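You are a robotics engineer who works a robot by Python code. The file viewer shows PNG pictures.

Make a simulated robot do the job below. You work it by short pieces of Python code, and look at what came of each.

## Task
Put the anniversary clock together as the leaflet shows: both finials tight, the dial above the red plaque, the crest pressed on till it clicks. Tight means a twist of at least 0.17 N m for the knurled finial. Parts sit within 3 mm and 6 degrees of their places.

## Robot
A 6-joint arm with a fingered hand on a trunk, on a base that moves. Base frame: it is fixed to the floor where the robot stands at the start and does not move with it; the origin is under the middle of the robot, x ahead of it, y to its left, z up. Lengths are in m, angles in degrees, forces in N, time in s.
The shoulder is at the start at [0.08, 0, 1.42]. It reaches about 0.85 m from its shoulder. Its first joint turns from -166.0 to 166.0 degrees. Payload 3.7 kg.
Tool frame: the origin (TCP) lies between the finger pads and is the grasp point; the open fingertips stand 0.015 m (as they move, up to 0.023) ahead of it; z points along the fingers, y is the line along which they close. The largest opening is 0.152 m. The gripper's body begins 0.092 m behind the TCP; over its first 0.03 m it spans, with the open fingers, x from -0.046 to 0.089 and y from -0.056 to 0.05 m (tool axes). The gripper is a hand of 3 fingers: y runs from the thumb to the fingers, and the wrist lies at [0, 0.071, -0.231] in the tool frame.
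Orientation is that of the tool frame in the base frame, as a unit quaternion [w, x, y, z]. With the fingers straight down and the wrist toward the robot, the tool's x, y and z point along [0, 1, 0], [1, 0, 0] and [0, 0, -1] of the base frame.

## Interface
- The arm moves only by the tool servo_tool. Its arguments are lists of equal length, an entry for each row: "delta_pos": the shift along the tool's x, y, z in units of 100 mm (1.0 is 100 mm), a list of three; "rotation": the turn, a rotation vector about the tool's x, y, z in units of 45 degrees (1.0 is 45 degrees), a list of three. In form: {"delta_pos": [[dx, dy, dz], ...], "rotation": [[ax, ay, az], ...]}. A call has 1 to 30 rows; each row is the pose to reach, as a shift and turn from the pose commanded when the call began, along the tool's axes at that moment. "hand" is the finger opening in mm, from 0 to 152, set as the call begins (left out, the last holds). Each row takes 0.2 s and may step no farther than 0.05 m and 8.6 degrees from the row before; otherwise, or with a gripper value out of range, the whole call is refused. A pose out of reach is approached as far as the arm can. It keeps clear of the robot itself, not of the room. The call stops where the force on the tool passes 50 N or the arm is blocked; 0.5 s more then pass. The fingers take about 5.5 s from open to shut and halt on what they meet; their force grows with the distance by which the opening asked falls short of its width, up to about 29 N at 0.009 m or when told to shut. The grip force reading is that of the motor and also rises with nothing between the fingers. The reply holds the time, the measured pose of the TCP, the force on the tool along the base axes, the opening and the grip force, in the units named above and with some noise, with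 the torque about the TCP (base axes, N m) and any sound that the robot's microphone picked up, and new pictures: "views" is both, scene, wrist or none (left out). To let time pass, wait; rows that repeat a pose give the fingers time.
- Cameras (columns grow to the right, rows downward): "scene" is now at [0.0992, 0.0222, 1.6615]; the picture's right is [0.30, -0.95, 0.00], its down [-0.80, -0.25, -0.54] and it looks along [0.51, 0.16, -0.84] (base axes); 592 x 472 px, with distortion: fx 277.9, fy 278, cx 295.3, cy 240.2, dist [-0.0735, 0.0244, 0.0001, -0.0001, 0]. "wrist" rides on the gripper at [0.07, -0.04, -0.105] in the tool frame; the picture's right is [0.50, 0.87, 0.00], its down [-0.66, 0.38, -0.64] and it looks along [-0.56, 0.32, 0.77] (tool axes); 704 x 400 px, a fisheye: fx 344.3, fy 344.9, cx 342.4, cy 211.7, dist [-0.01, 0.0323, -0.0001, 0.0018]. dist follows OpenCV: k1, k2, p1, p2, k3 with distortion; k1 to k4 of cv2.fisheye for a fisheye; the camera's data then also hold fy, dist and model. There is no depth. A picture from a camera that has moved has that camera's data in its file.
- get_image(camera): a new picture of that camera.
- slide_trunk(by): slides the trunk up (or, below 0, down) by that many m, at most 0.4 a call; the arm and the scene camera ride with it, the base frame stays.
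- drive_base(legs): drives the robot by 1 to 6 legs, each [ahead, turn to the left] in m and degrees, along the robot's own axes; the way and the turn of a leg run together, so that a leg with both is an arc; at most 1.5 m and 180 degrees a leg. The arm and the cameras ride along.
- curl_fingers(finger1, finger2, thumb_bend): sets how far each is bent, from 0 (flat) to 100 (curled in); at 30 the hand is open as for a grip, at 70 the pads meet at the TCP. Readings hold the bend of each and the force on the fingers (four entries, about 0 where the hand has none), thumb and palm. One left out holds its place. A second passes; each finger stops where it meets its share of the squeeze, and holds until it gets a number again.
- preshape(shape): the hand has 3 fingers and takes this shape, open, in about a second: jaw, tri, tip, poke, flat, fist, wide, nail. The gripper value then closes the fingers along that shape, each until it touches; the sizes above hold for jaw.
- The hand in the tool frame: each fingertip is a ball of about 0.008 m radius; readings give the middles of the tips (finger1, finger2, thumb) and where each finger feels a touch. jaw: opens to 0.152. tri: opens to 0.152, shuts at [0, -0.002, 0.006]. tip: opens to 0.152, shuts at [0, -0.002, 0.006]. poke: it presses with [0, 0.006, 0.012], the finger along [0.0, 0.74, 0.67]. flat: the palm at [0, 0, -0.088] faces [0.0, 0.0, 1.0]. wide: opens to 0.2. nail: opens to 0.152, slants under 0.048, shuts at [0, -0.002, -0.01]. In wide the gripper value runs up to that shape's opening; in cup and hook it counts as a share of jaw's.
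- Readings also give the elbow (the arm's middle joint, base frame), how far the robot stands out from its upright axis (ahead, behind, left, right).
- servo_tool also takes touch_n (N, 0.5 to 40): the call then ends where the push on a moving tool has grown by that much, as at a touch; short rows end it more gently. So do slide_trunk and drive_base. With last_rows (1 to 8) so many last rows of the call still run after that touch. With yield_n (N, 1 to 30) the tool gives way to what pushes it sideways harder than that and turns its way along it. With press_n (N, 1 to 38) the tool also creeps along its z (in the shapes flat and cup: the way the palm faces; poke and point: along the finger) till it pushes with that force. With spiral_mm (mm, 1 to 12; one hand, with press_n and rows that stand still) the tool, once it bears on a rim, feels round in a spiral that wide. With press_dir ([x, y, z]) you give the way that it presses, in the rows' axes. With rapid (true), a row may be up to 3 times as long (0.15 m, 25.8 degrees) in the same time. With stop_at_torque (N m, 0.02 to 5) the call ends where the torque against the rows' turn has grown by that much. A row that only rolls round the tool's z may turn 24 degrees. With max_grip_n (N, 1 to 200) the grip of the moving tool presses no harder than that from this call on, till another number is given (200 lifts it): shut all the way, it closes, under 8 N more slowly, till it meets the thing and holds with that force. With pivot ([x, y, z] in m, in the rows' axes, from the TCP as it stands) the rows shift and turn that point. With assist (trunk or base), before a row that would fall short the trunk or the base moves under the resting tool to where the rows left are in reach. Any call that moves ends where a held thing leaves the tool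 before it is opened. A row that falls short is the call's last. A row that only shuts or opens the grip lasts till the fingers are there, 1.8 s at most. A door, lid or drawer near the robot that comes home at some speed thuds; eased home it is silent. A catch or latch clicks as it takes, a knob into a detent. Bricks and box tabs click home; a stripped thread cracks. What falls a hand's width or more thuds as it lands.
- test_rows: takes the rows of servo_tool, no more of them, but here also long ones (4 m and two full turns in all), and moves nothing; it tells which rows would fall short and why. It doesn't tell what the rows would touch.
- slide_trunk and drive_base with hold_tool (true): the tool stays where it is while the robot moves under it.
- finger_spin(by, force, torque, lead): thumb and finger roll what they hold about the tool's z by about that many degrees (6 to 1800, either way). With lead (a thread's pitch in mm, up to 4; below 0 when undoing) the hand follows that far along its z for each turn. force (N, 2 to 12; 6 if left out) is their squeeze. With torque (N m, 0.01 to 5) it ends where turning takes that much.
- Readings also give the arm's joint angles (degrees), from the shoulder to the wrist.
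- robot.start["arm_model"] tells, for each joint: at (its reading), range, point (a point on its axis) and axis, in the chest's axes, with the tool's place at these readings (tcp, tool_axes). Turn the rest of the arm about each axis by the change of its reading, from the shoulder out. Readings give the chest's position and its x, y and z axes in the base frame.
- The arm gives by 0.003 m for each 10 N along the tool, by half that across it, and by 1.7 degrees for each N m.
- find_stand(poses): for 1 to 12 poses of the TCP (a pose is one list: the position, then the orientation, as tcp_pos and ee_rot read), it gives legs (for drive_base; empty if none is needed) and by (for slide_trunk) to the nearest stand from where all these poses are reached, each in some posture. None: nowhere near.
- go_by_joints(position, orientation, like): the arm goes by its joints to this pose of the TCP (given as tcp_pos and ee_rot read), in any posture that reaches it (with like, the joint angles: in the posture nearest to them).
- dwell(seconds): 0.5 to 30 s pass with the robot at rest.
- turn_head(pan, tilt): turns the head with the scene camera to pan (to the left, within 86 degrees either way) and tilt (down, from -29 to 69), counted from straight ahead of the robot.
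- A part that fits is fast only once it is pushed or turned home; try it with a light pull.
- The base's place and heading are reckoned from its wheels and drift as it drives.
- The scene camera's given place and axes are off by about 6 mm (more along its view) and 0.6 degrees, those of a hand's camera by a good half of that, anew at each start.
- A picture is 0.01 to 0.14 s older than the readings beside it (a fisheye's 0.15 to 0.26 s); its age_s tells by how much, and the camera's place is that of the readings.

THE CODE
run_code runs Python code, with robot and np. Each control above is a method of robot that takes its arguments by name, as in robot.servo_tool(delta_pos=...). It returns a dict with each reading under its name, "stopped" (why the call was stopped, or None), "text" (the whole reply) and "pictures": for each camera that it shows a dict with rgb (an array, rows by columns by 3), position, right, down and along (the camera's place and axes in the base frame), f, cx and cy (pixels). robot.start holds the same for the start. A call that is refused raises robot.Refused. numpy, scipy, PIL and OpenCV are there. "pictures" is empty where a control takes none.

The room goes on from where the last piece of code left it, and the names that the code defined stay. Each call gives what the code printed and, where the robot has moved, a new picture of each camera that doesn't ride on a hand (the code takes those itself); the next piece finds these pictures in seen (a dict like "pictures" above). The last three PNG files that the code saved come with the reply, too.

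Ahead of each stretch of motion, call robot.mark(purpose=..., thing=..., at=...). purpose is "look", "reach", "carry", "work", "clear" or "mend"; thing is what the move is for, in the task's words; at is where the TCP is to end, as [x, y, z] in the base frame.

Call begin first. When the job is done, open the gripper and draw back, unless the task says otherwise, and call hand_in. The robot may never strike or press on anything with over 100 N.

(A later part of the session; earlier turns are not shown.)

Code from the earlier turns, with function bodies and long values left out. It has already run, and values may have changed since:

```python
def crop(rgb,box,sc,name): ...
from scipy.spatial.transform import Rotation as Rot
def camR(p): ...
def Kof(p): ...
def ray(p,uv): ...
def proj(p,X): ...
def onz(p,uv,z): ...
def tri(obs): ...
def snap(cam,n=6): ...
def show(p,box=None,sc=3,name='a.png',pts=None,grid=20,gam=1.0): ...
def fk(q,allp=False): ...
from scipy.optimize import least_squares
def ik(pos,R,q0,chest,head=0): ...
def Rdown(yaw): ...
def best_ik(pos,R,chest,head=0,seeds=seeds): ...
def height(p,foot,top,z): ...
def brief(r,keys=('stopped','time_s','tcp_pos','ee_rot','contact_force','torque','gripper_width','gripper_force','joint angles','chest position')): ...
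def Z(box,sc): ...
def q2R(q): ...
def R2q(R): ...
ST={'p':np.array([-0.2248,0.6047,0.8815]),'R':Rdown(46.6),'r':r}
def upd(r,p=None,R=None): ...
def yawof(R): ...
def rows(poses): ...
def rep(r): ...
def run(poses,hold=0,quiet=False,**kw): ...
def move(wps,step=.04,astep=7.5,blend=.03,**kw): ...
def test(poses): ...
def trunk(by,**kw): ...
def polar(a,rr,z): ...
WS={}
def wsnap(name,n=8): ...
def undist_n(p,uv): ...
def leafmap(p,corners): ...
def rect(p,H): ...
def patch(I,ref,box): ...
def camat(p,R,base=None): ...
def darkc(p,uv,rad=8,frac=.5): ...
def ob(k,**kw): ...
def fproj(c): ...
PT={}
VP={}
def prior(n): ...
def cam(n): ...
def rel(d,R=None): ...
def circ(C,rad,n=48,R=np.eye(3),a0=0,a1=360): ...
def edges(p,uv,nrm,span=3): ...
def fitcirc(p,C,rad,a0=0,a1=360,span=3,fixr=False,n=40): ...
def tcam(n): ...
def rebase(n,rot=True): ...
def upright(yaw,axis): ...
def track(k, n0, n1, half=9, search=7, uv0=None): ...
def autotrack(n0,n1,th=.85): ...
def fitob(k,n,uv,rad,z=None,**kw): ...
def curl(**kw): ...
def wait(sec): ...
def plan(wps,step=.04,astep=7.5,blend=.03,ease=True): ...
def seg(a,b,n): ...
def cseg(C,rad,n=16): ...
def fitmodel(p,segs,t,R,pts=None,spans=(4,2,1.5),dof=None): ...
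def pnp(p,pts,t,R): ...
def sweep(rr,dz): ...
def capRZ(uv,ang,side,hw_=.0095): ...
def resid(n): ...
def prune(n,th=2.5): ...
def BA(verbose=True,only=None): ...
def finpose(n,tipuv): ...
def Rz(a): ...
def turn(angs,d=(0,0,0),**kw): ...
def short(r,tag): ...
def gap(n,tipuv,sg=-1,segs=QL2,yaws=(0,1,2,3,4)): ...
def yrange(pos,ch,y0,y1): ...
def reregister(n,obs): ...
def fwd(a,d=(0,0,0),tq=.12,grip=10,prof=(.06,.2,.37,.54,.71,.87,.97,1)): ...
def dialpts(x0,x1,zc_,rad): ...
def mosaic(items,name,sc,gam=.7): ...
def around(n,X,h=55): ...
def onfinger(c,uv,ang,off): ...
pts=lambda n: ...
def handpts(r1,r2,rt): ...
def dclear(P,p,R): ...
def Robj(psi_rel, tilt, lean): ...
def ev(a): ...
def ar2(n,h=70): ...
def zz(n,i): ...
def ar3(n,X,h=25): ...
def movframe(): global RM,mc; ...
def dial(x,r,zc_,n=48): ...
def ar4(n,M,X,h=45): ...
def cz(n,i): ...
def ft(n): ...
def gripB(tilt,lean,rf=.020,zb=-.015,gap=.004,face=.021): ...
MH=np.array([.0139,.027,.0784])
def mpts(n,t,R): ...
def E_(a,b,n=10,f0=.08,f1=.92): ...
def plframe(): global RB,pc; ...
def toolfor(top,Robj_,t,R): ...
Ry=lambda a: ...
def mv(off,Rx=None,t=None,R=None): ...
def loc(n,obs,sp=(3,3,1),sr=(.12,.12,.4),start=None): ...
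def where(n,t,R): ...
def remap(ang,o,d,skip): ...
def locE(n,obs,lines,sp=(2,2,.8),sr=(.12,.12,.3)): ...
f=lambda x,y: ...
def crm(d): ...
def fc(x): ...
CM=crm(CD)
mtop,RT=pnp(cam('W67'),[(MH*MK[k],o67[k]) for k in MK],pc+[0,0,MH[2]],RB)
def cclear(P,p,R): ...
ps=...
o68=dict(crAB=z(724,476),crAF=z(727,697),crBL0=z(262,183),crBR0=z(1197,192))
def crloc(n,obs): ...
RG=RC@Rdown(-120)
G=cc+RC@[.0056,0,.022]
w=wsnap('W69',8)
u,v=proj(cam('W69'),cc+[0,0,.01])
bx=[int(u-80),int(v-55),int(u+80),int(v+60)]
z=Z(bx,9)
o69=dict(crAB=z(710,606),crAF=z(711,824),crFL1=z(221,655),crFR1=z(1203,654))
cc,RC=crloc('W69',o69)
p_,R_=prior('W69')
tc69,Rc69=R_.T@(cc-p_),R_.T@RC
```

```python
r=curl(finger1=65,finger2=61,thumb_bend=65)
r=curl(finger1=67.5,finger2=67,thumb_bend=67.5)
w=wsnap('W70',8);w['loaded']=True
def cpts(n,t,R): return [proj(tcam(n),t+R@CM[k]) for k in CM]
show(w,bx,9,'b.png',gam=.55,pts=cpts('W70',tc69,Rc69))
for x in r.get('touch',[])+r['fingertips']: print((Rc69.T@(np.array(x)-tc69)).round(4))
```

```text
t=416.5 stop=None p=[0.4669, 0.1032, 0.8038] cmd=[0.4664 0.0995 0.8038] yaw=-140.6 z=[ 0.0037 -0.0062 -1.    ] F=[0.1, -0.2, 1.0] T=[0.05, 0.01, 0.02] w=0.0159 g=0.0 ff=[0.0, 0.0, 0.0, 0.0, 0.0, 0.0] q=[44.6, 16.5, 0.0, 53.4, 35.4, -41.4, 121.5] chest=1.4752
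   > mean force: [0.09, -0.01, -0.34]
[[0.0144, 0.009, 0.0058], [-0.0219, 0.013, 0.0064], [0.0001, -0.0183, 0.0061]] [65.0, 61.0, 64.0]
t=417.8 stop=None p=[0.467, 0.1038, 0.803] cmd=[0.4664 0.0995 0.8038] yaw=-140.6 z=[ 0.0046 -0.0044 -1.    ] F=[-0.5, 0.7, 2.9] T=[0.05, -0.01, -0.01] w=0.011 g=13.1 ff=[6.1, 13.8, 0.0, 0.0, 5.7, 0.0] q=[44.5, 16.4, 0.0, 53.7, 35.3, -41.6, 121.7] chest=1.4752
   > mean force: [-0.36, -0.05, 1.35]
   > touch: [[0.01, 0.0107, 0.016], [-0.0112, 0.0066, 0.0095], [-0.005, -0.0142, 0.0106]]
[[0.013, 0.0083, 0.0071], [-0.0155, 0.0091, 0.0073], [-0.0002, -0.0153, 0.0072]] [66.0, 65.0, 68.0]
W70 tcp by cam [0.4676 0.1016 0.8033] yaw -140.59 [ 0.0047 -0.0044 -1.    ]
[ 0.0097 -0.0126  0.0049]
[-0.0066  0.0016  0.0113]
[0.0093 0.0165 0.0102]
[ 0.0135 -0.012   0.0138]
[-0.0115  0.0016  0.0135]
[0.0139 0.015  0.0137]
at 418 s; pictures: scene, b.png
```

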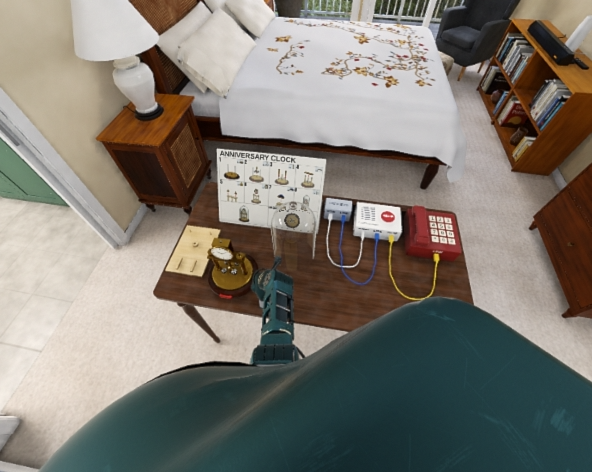

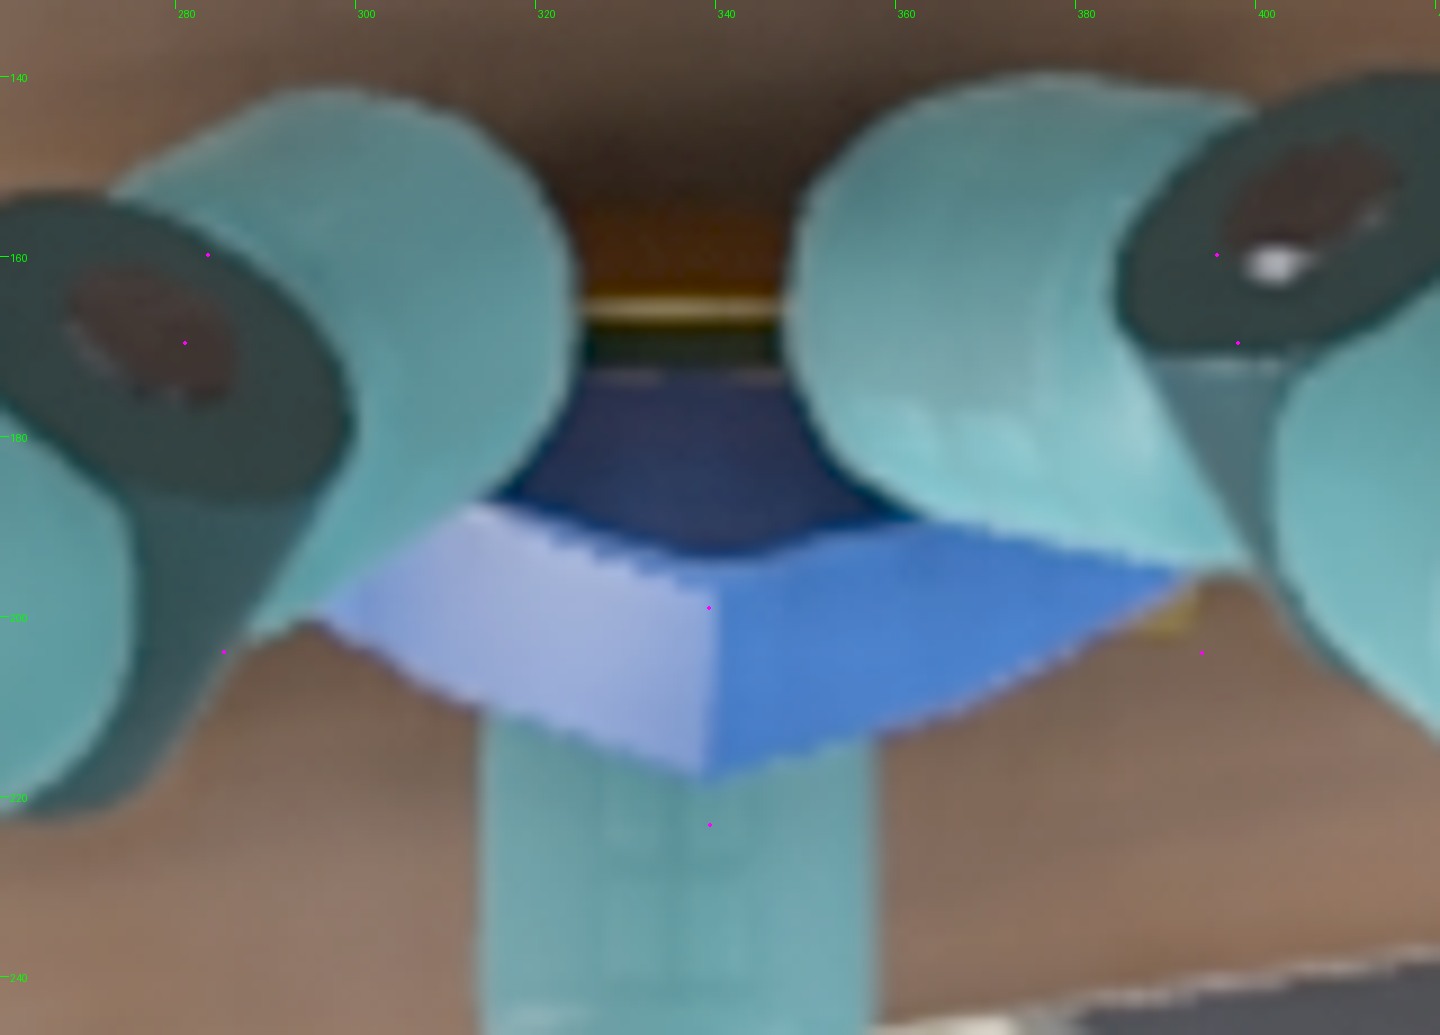

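```python
tcr=tc69+Rc69@[.0018,0,0];Rcr=Rc69.copy()
def cv_(off,Rx=None): return toolfor(PT['mtop']+RT@np.array(off,float),RT if Rx is None else RT@Rx,tcr,Rcr)
robot.mark(purpose='carry',thing='crest',at=cv_([0,0,0])[0].round(4).tolist())
rebase('W70')
ps=plan([rel([0,0,.03]),(np.array([.475,.135,1.0]),Rdown(-135)),cv_([-.05,-.05,.026]),cv_([-.006,0,.018])],step=.025,blend=.025)
P=handpts(.015,.018,.015)
print(len(ps),[(round(dclear(P,*x)[0],3),round(cclear(P,*x),3)) for x in ps])
rr=robot.test_rows(**rows(ps));print(rr['text'])
if rr['text'].startswith('every'):
    r=run(ps,hold=1)
    w=wsnap('W71',8);w['loaded']=True
    show(w,None,2,'a.png',gam=.8,grid=50,pts=[proj(cam('W71'),PT[k]) for k in('mTFL','mTBL','mTBR','mTFR','mtop','qBL','qBR')])
    bx=(235,70,435,235);show(w,bx,7,'b.png',gam=.6,pts=cpts('W71',tcr,Rcr))
```

```text
18 [(np.float64(0.023), np.float64(0.076)), (np.float64(0.024), np.float64(0.074)), (np.float64(0.025), np.float64(0.07)), (np.float64(0.03), np.float64(0.066)), (np.float64(0.04), np.float64(0.061)), (np.float64(0.051), np.float64(0.057)), (np.float64(0.063), np.float64(0.054)), (np.float64(0.077), np.float64(0.056)), (np.float64(0.091), np.float64(0.057)), (np.float64(0.104), np.float64(0.053)), (np.float64(0.113), np.float64(0.044)), (np.float64(0.118), np.float64(0.035)), (np.float64(0.123), np.float64(0.023)), (np.float64(0.125), np.float64(0.011)), (np.float64(0.126), np.float64(0.002)), (np.float64(0.128), np.float64(0.002)), (np.float64(0.129), np.float64(0.002)), (np.float64(0.129), np.float64(0.002))]
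every row is in reach
fingertips at the last pose, as now bent (base frame): [[0.578, 0.233, 1.027], [0.556, 0.25, 1.026], [0.583, 0.259, 1.027]]
t=421.6 stop=None p=[0.5722, 0.2478, 1.0342] cmd=[0.5728 0.2469 1.0353] yaw=-129.8 z=[-0.0094  0.0034 -0.9999] F=[-0.6, -0.7, 0.5] T=[0.01, 0.02, 0.01] w=0.0111 g=12.8 ff=[6.4, 13.4, 0.0, 0.1, 5.9, 0.1] q=[29.6, 38.6, 0.0, 67.0, 21.7, -71.9, 146.5] chest=1.4752
   > touch: [[0.0104, 0.0109, 0.0155], [-0.011, 0.006, 0.0098], [-0.0052, -0.0141, 0.012]]
   > joints allow a turn about the tool's z of: [20.0, -60.0]
W71 tcp by cam [0.5732 0.2471 1.0351] yaw -129.74 [-0.0076  0.0043 -1.    ]
at 422 s; pictures: scene, a.png, b.png
```

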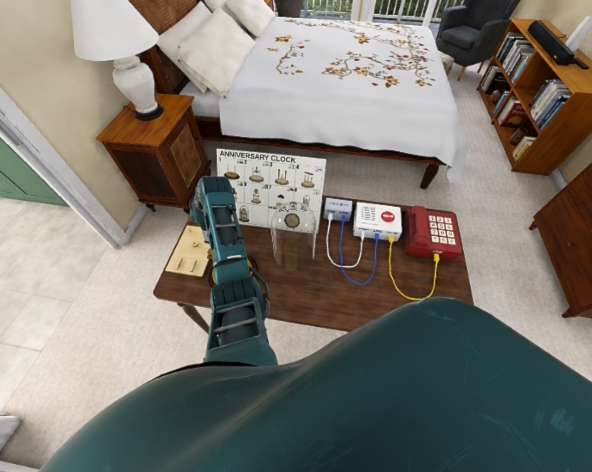

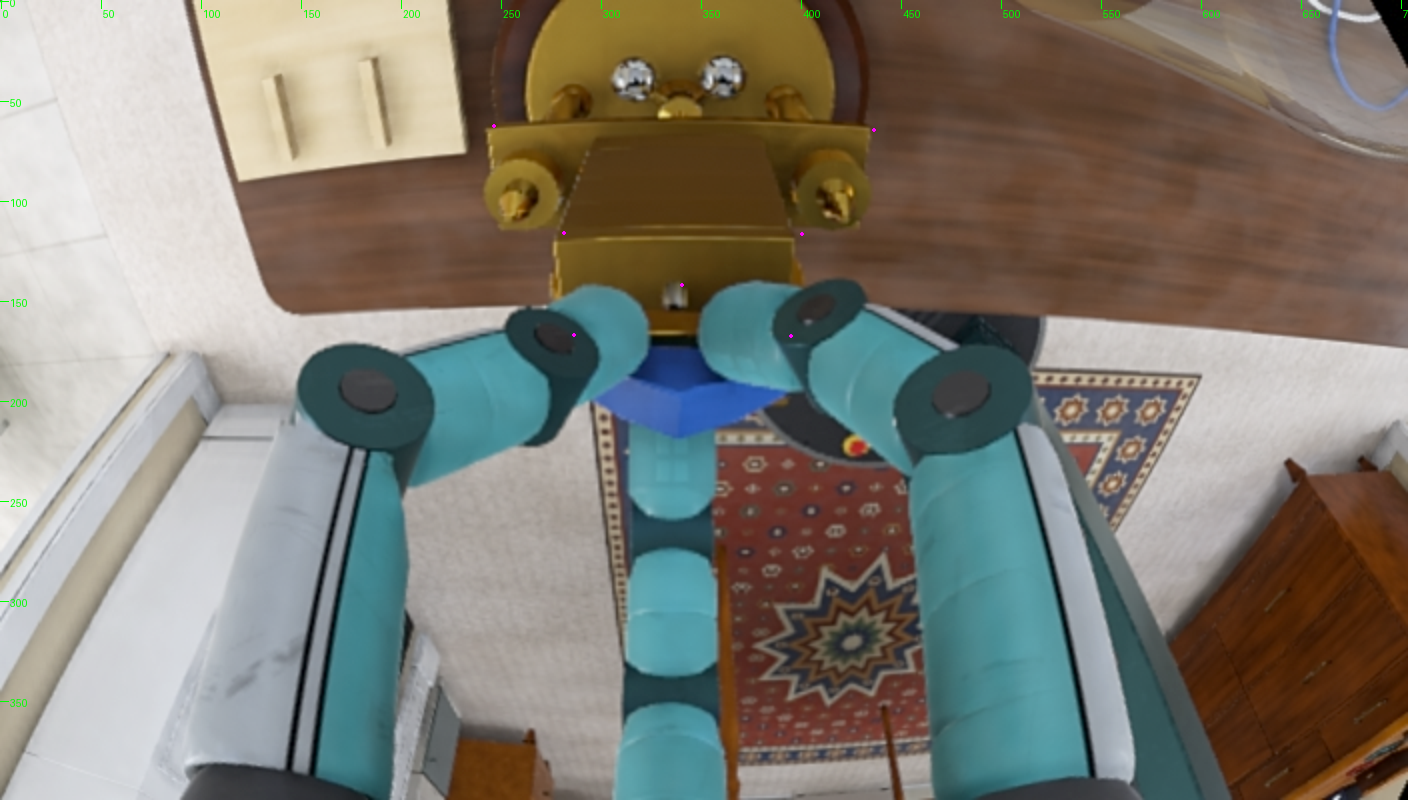

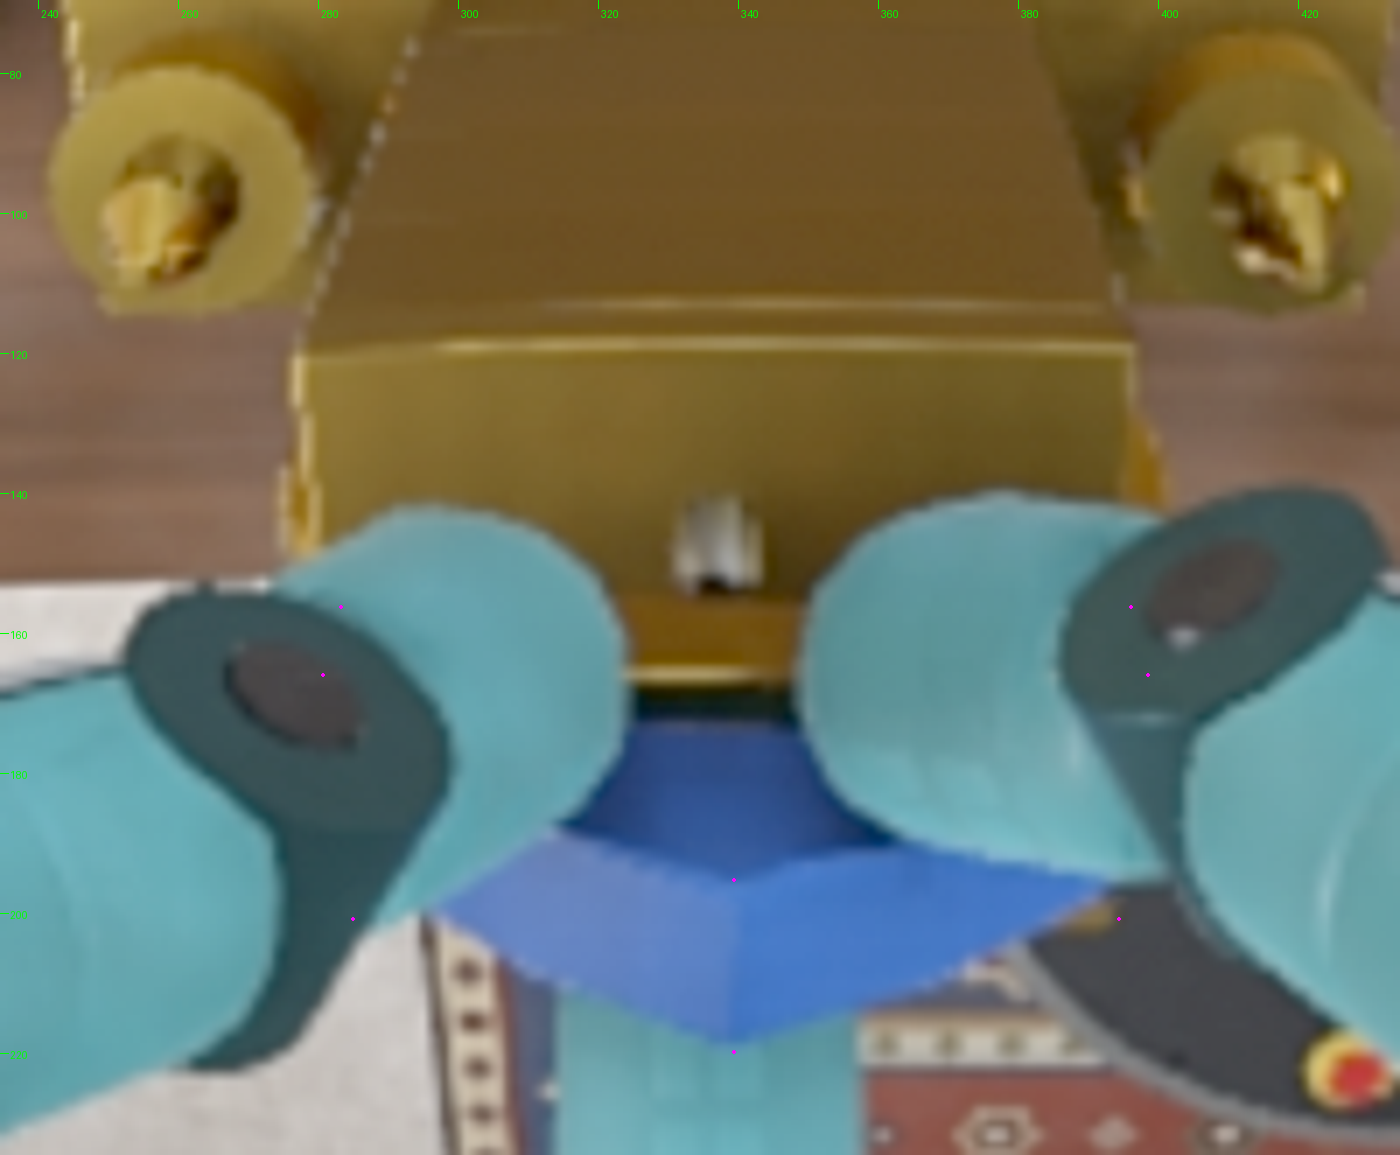

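```python
z=Z(bx,7)
loc('W71',dict(mTBL=z(290,355),mTBR=z(1139,346),qBL=(243,65.0),qBR=(434.5,63.5)),sp=(2,2,.8))
def wherec(n):
    p_,R_=VP[n];print('crest rel mm',(RT.T@(p_+R_@tcr-PT['mtop'])*1e3).round(2),'rot',Rot.from_matrix(RT.T@R_@Rcr).as_rotvec(degrees=True).round(2))
wherec('W71')
print('pin base/top px',proj(cam('W71'),PT['mtop']),proj(cam('W71'),PT['mtop']+[0,0,.0065]))
rebase('W71')
r=move([cv_([0,0,.0105])],step=.004,hold=1)
w=wsnap('W72',8);w['loaded']=True
bx=(225,55,445,235);show(w,bx,6.5,'b.png',gam=.6,pts=cpts('W72',tcr,Rcr)+[proj(cam('W72'),PT[k]) for k in('mTBL','mTBR','qBL','qBR')])
```

```text
loc [ 0.25 -1.81 -2.07 -0.01  0.12 -0.79] res px [ 0.6 -0.4 -0.5 -0.5  0.1  0.1 -0.1  0.9]
crest rel mm [-5.37 -1.33 15.72] rot [ 0.18  0.57 -0.72]
pin base/top px [336.9225 145.08  ] [336.6936 152.2477]
t=422.9 stop=None p=[0.5787, 0.248, 1.0291] cmd=[0.5787 0.2459 1.0278] yaw=-129.4 z=[ 0.0031 -0.0032 -1.    ] F=[0.3, -0.6, -0.6] T=[0.01, -0.01, -0.02] w=0.0111 g=12.6 ff=[6.4, 13.5, 0.0, 0.0, 5.8, 0.0] q=[29.6, 39.4, 0.0, 64.4, 21.8, -70.1, 145.0] chest=1.4752
   > touch: [[0.01, 0.0108, 0.0161], [-0.0109, 0.0061, 0.0105], [-0.0049, -0.0141, 0.0125]]
   > joints allow a turn about the tool's z of: [20.0, -50.0]
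W72 tcp by cam [0.5772 0.2451 1.0299] yaw -129.27 [ 0.002  -0.0041 -1.    ]
at 423 s; pictures: scene, b.png
```

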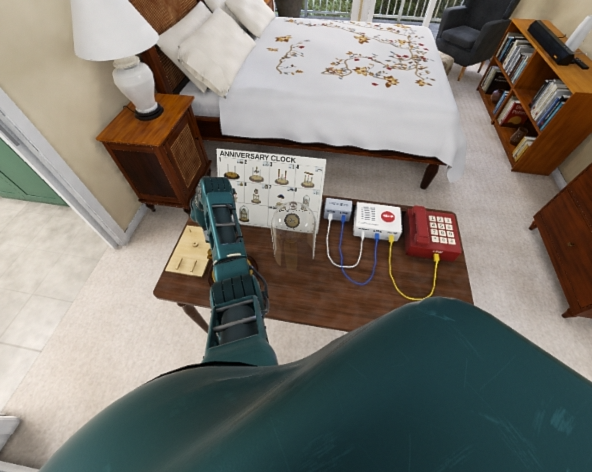

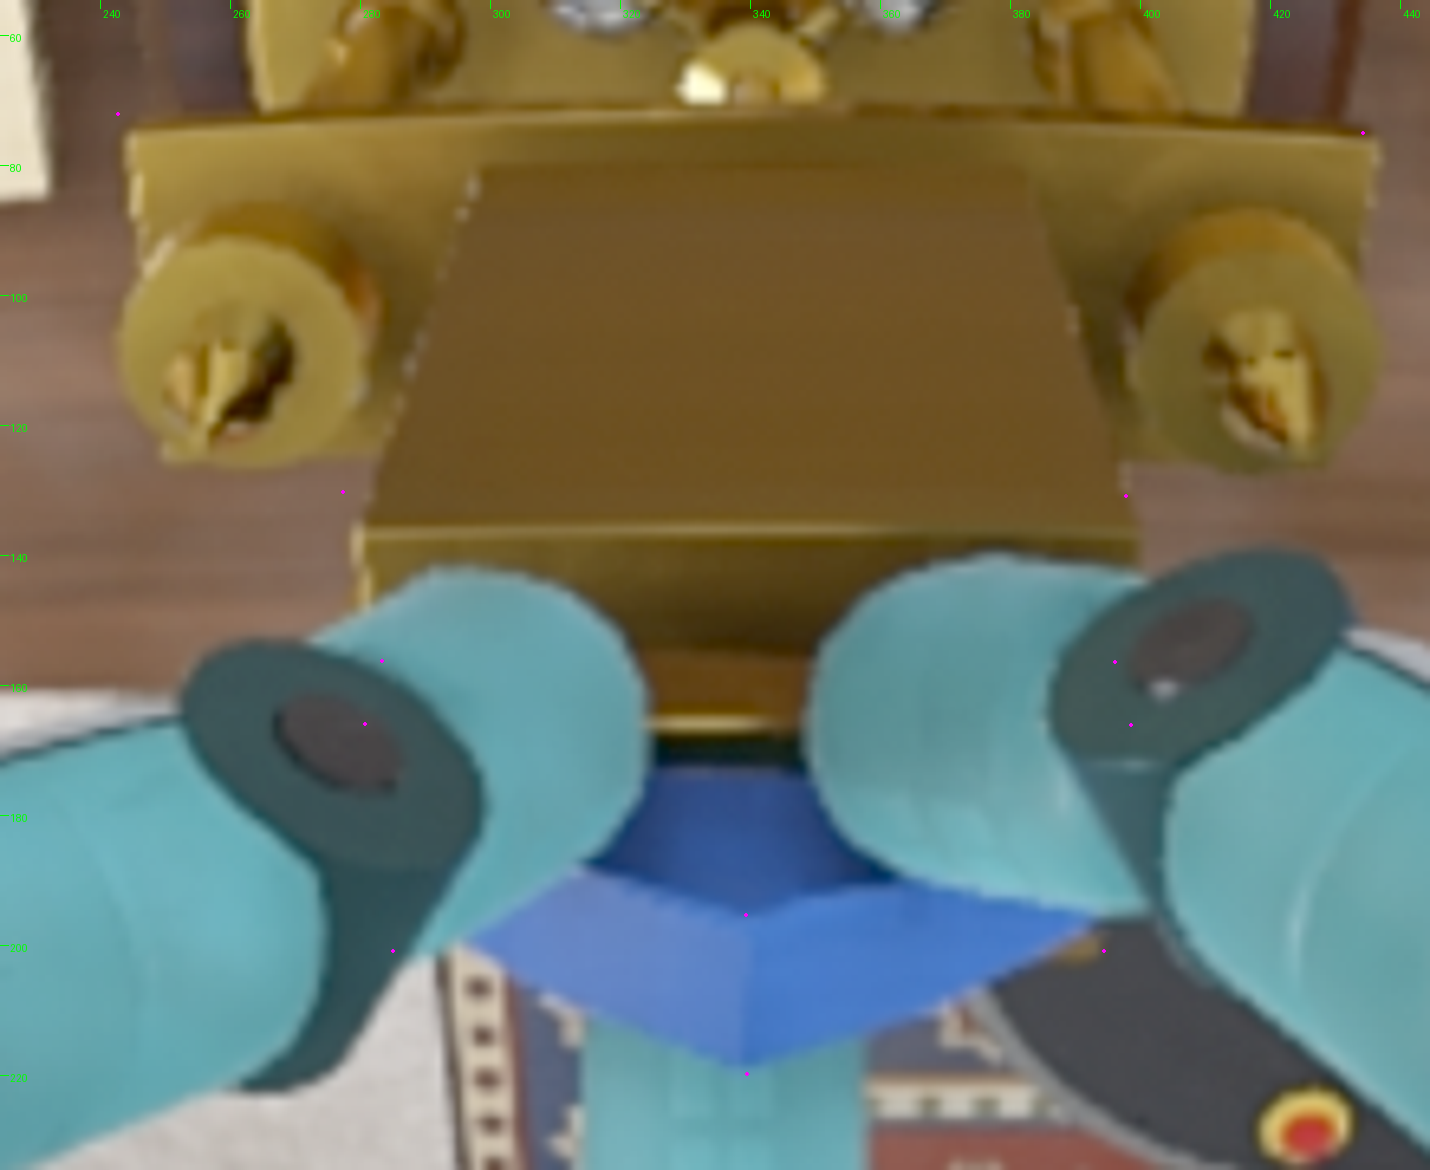

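```python
z=Z(bx,6.5)
PT['mBBL']=mtop+RT@(MH*[1,1,-1]);PT['mBBR']=mtop+RT@(MH*[1,-1,-1])
o72=dict(mTBL=z(350,531),mTBR=z(1143,531),qBL=z(125,133),qBR=z(1382,141),qFL=z(159,463),qFR=z(1330,466),mBBL=z(475,167),mBBR=z(1025,168))
for sz in(.8,3):
    loc('W72',o72,sp=(3,3,sz));wherec('W72')
```

```text
loc [ 1.59  0.75 -2.39  0.05  0.19 -0.52] res px [ 0.4 -0.5 -0.1 -0.6 -0.4  0.4 -0.7  0.8  0.8  0.1  0.   1.   0.2 -0.3
 -0.2 -0.5]
crest rel mm [ 0.14 -0.11 10.21] rot [-0.16  0.03  0.03]
loc [ 1.29  0.8  -3.05  0.04  0.16 -0.52] res px [ 0.1 -0.4  0.2 -0.5 -0.7  0.4 -0.4  0.7  0.5  0.2  0.3  1.1  0.1 -0.3
 -0.1 -0.5]
crest rel mm [-0.16 -0.11  9.54] rot [-0.16  0.    0.03]
at 423 s; pictures: none, as the robot has not moved
```

```python
loc('W72',o72,sp=(3,3,1.2));rebase('W72')
r=run([cv_([0,0,h]) for h in np.arange(.0085,-.0011,-.0012)],touch_n=4,hold=1)
w=wsnap('W73',8);w['loaded']=True
show(w,bx,6.5,'b.png',gam=.6,pts=cpts('W73',tcr,Rcr)+[proj(camat(*cv_([0,0,0]),w),PT[k]) for k in('mTBL','mTBR','qBL','qBR')])
```

```text
loc [ 1.43  0.77 -2.75  0.05  0.17 -0.52] res px [ 0.2 -0.5  0.  -0.6 -0.6  0.4 -0.6  0.7  0.6  0.1  0.1  1.   0.1 -0.3
 -0.1 -0.5]
t=425.2 stop=stopped in row 9: the force on the tool changed by as much as was asked; the commanded pose now lies on the row's line, as far along as the tool got p=[0.5801, 0.248, 1.0211] cmd=[0.5801 0.248  1.0211] yaw=-129.4 z=[ 0.0024 -0.0051 -1.    ] F=[0.1, -0.2, -2.4] T=[-0.03, -0.01, 0.0] w=0.0105 g=4.9 ff=[3.5, 5.3, 0.1, 0.0, 1.8, 0.0] q=[29.5, 39.5, 0.0, 62.3, 21.9, -68.4, 144.3] chest=1.4751
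   > touch: [[0.009, 0.0111, 0.0151], [-0.0113, 0.0061, 0.0069], [-0.0063, -0.0105, 0.0061]]
   > joints allow a turn about the tool's z of: [20.0, -50.0]
   > heard: snap
   > stopped in row 9: the force on the tool changed by as much as was asked; the commanded pose now lies on the row's line, as far along as the tool got
W73 tcp by cam [0.5792 0.2469 1.0193] yaw -129.24 [ 0.001  -0.0059 -1.    ]
at 425 s; pictures: scene, b.png
```

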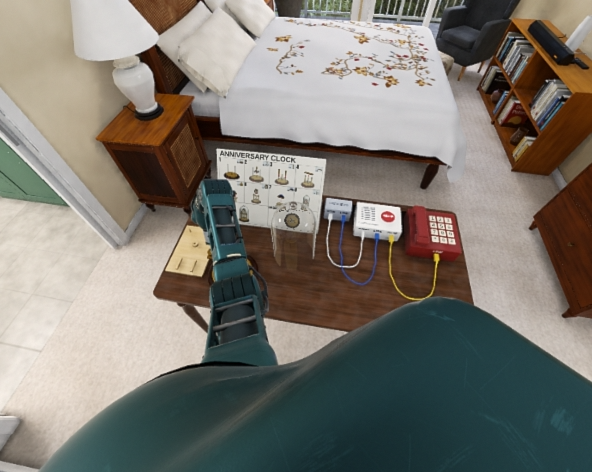

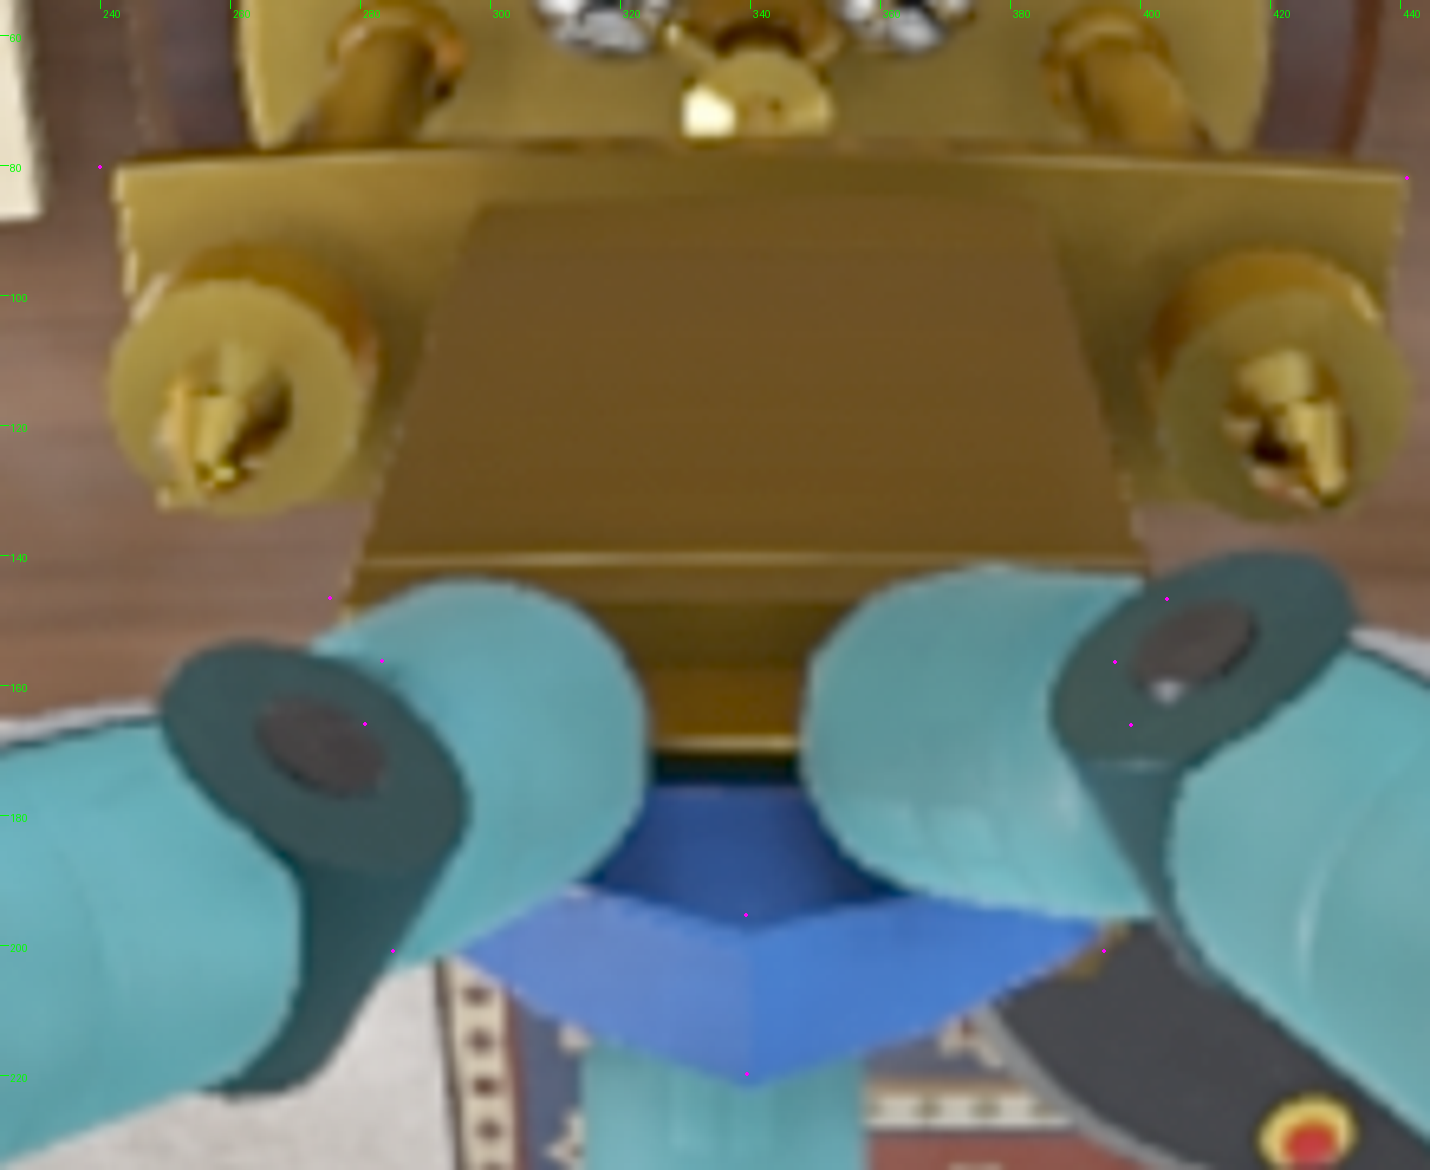

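```python
robot.mark(purpose='work',thing='crest',at=ST['p'].round(4).tolist())
r=wait(0.6)
print(r['text'] if r else ST['r']['text'])
w=wsnap('W74',8);w['loaded']=True
show(w,bx,6.5,'b.png',gam=.5)
```

```text
t=425.9 stop=None p=[0.5793, 0.2468, 1.023] cmd=[0.5801 0.248  1.0211] yaw=-129.4 z=[ 0.0031 -0.0032 -1.    ] F=[-1.4, -2.1, 1.9] T=[-0.05, -0.04, 0.03] w=0.0104 g=6.1 ff=[3.0, 6.7, 0.1, 0.0, 2.9, 0.0] q=[29.6, 39.6, 0.0, 62.4, 22.0, -68.4, 144.3] chest=1.4758
   > mean force: [-0.71, -0.3, -1.29]
   > touch: [[0.0095, 0.0106, 0.0152], [-0.0099, 0.0059, 0.0086], [-0.0057, -0.0118, 0.0101]]
[[0.0127, 0.008, 0.0089], [-0.0151, 0.0089, 0.0081], [0.0003, -0.0155, 0.0085]] [66.0, 64.0, 68.0]
time_s: 425.9
tcp_pos: [0.5793, 0.2468, 1.023]
ee_rot: [0.001, 0.942, -0.337, 0.002]
contact_force: [-1.4, -2.1, 1.9]
mean force: [-0.71, -0.3, -1.29]
torque: [-0.05, -0.04, 0.03]
gripper_width: 0.0104
gripper_force: 6.1
shape: fingers
bend: [66.0, 64.0, 68.0]
finger forces: [3.0, 6.7, 0.1, 0.0, 2.9, 0.0]
fingertips: [[0.0127, 0.008, 0.0089], [-0.0151, 0.0089, 0.0081], [0.0003, -0.0155, 0.0085]]
touch: [[0.0095, 0.0106, 0.0152], [-0.0099, 0.0059, 0.0086], [-0.0057, -0.0118, 0.0101]]
joint angles: [29.6, 39.6, 0.0, 62.4, 22.0, -68.4, 144.3]
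elbow: [0.2762, 0.1189, 1.2338]
trunk travel left (down, up): [-0.835, 0.005]
robot x, y, heading: [-0.0089, -0.0121, 46.6]
stands out: [0.658, 0.268, 0.304, 0.346]
chest position: [-0.0054, -0.0153, 1.4758]
chest axes: [[0.6854, 0.7281, 0.0002], [-0.7281, 0.6854, 0.006], [0.0042, -0.0042, 1.0]]
head pan, tilt: [-46.9, 55.0]
W74 tcp by cam [0.5781 0.2471 1.0227] yaw -129.27 [ 0.0022 -0.0032 -1.    ]
at 426 s; pictures: scene, b.png
```

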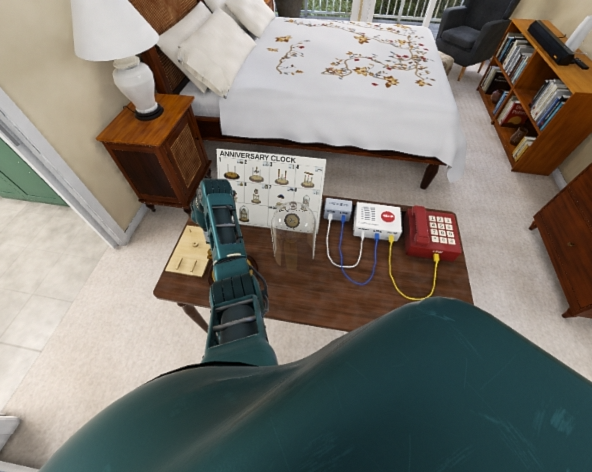

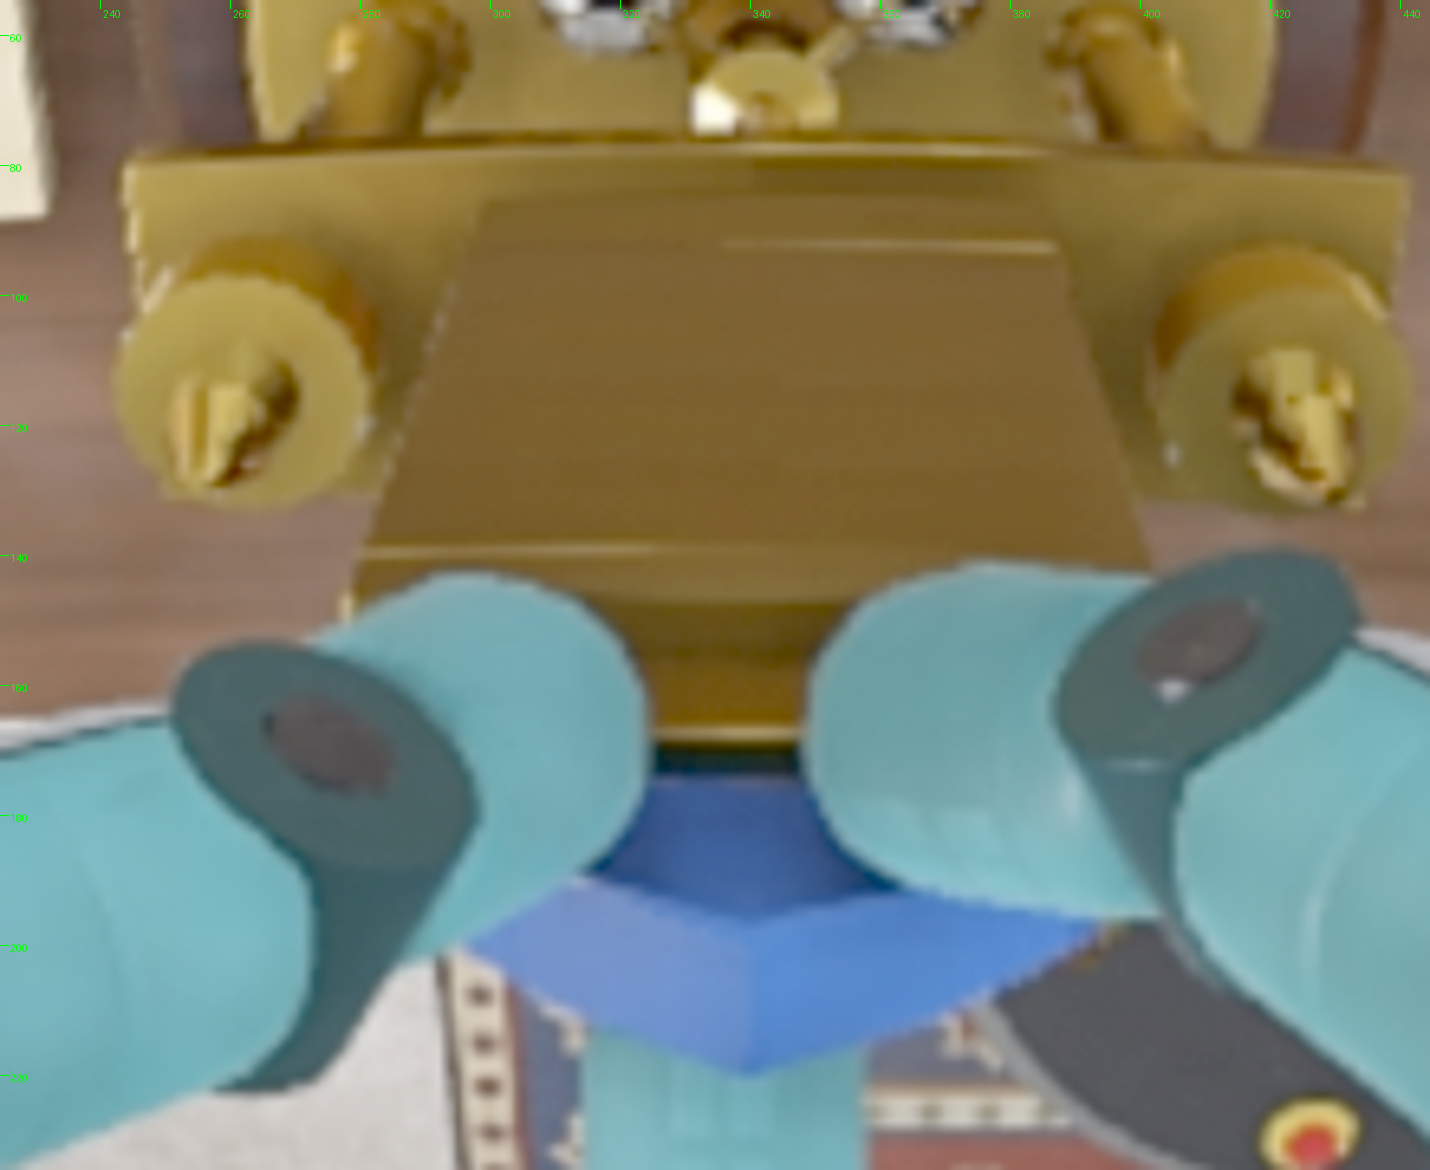

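```python
robot.mark(purpose='clear',thing='crest',at=(ST['p']+[0,0,.05]).round(4).tolist())
r=run([rel([0,0,0])],hand=46);print(r['chest axes'])
r=move([rel([0,0,.05])],step=.016,hold=1);print(r['chest axes'])
w=wsnap('W75',8);w['loaded']=True
show(w,None,2,'a.png',gam=.8,grid=50)
bx=(240,20,440,190);show(w,bx,7,'b.png',gam=.6)
for n in WS:
    if int(n[1:])>=56: print(n,WS[n]['rd']['chest axes'][2],end='; ')
```

```text
t=427.6 stop=None p=[0.5793, 0.2482, 1.0223] cmd=[0.5801 0.248  1.0211] yaw=-129.4 z=[ 0.0031 -0.0032 -1.    ] F=[0.0, 0.2, -0.4] T=[0.01, 0.01, 0.0] w=0.0443 g=0.0 ff=[0.0, 0.1, 0.0, 0.0, 0.0, 0.0] q=[29.5, 39.6, 0.0, 62.3, 22.0, -68.4, 144.3] chest=1.4756
   > mean force: [-0.19, -0.48, 0.26]
   > joints allow a turn about the tool's z of: [20.0, -50.0]
[[0.6855, 0.7281, -0.0004], [-0.7281, 0.6854, 0.006], [0.0046, -0.0038, 1.0]]
t=429.0 stop=None p=[0.58, 0.2463, 1.0717] cmd=[0.5801 0.248  1.0711] yaw=-129.4 z=[ 0.0031 -0.0032 -1.    ] F=[0.3, 0.2, -0.6] T=[0.03, -0.02, -0.02] w=0.0443 g=0.0 ff=[0.1, 0.0, 0.0, 0.0, 0.0, 0.0] q=[29.6, 41.0, 0.0, 70.5, 20.9, -77.4, 148.0] chest=1.4756
   > joints allow a turn about the tool's z of: [20.0, -60.0]
[[0.6855, 0.7281, -0.0003], [-0.7281, 0.6855, 0.006], [0.0046, -0.0038, 1.0]]
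W75 tcp by cam [0.5782 0.2446 1.0704] yaw -129.27 [ 0.0023 -0.0038 -1.    ]
W56 [0.0003, 0.0, 1.0]; W57 [0.0001, 0.0001, 1.0]; W58 [0.0062, -0.0034, 1.0]; W59 [0.0049, -0.0042, 1.0]; W60 [0.0047, -0.0042, 1.0]; W61 [0.0044, -0.0041, 1.0]; W62 [0.0052, -0.0041, 1.0]; W63 [0.0052, -0.0038, 1.0]; W64 [0.0052, -0.0038, 1.0]; W65 [0.0051, -0.0039, 1.0]; W66 [0.0045, -0.0042, 1.0]; W67 [0.0048, -0.0039, 1.0]; W68 [0.0047, -0.004, 1.0]; W69 [0.0046, -0.004, 1.0]; W70 [0.0043, -0.004, 1.0]; W71 [0.0046, -0.004, 1.0]; W72 [0.0047, -0.0039, 1.0]; W73 [0.0051, -0.0038, 1.0]; W74 [0.0042, -0.0042, 1.0]; W75 [0.0046, -0.0038, 1.0];
at 429 s; pictures: scene, a.png, b.png
```

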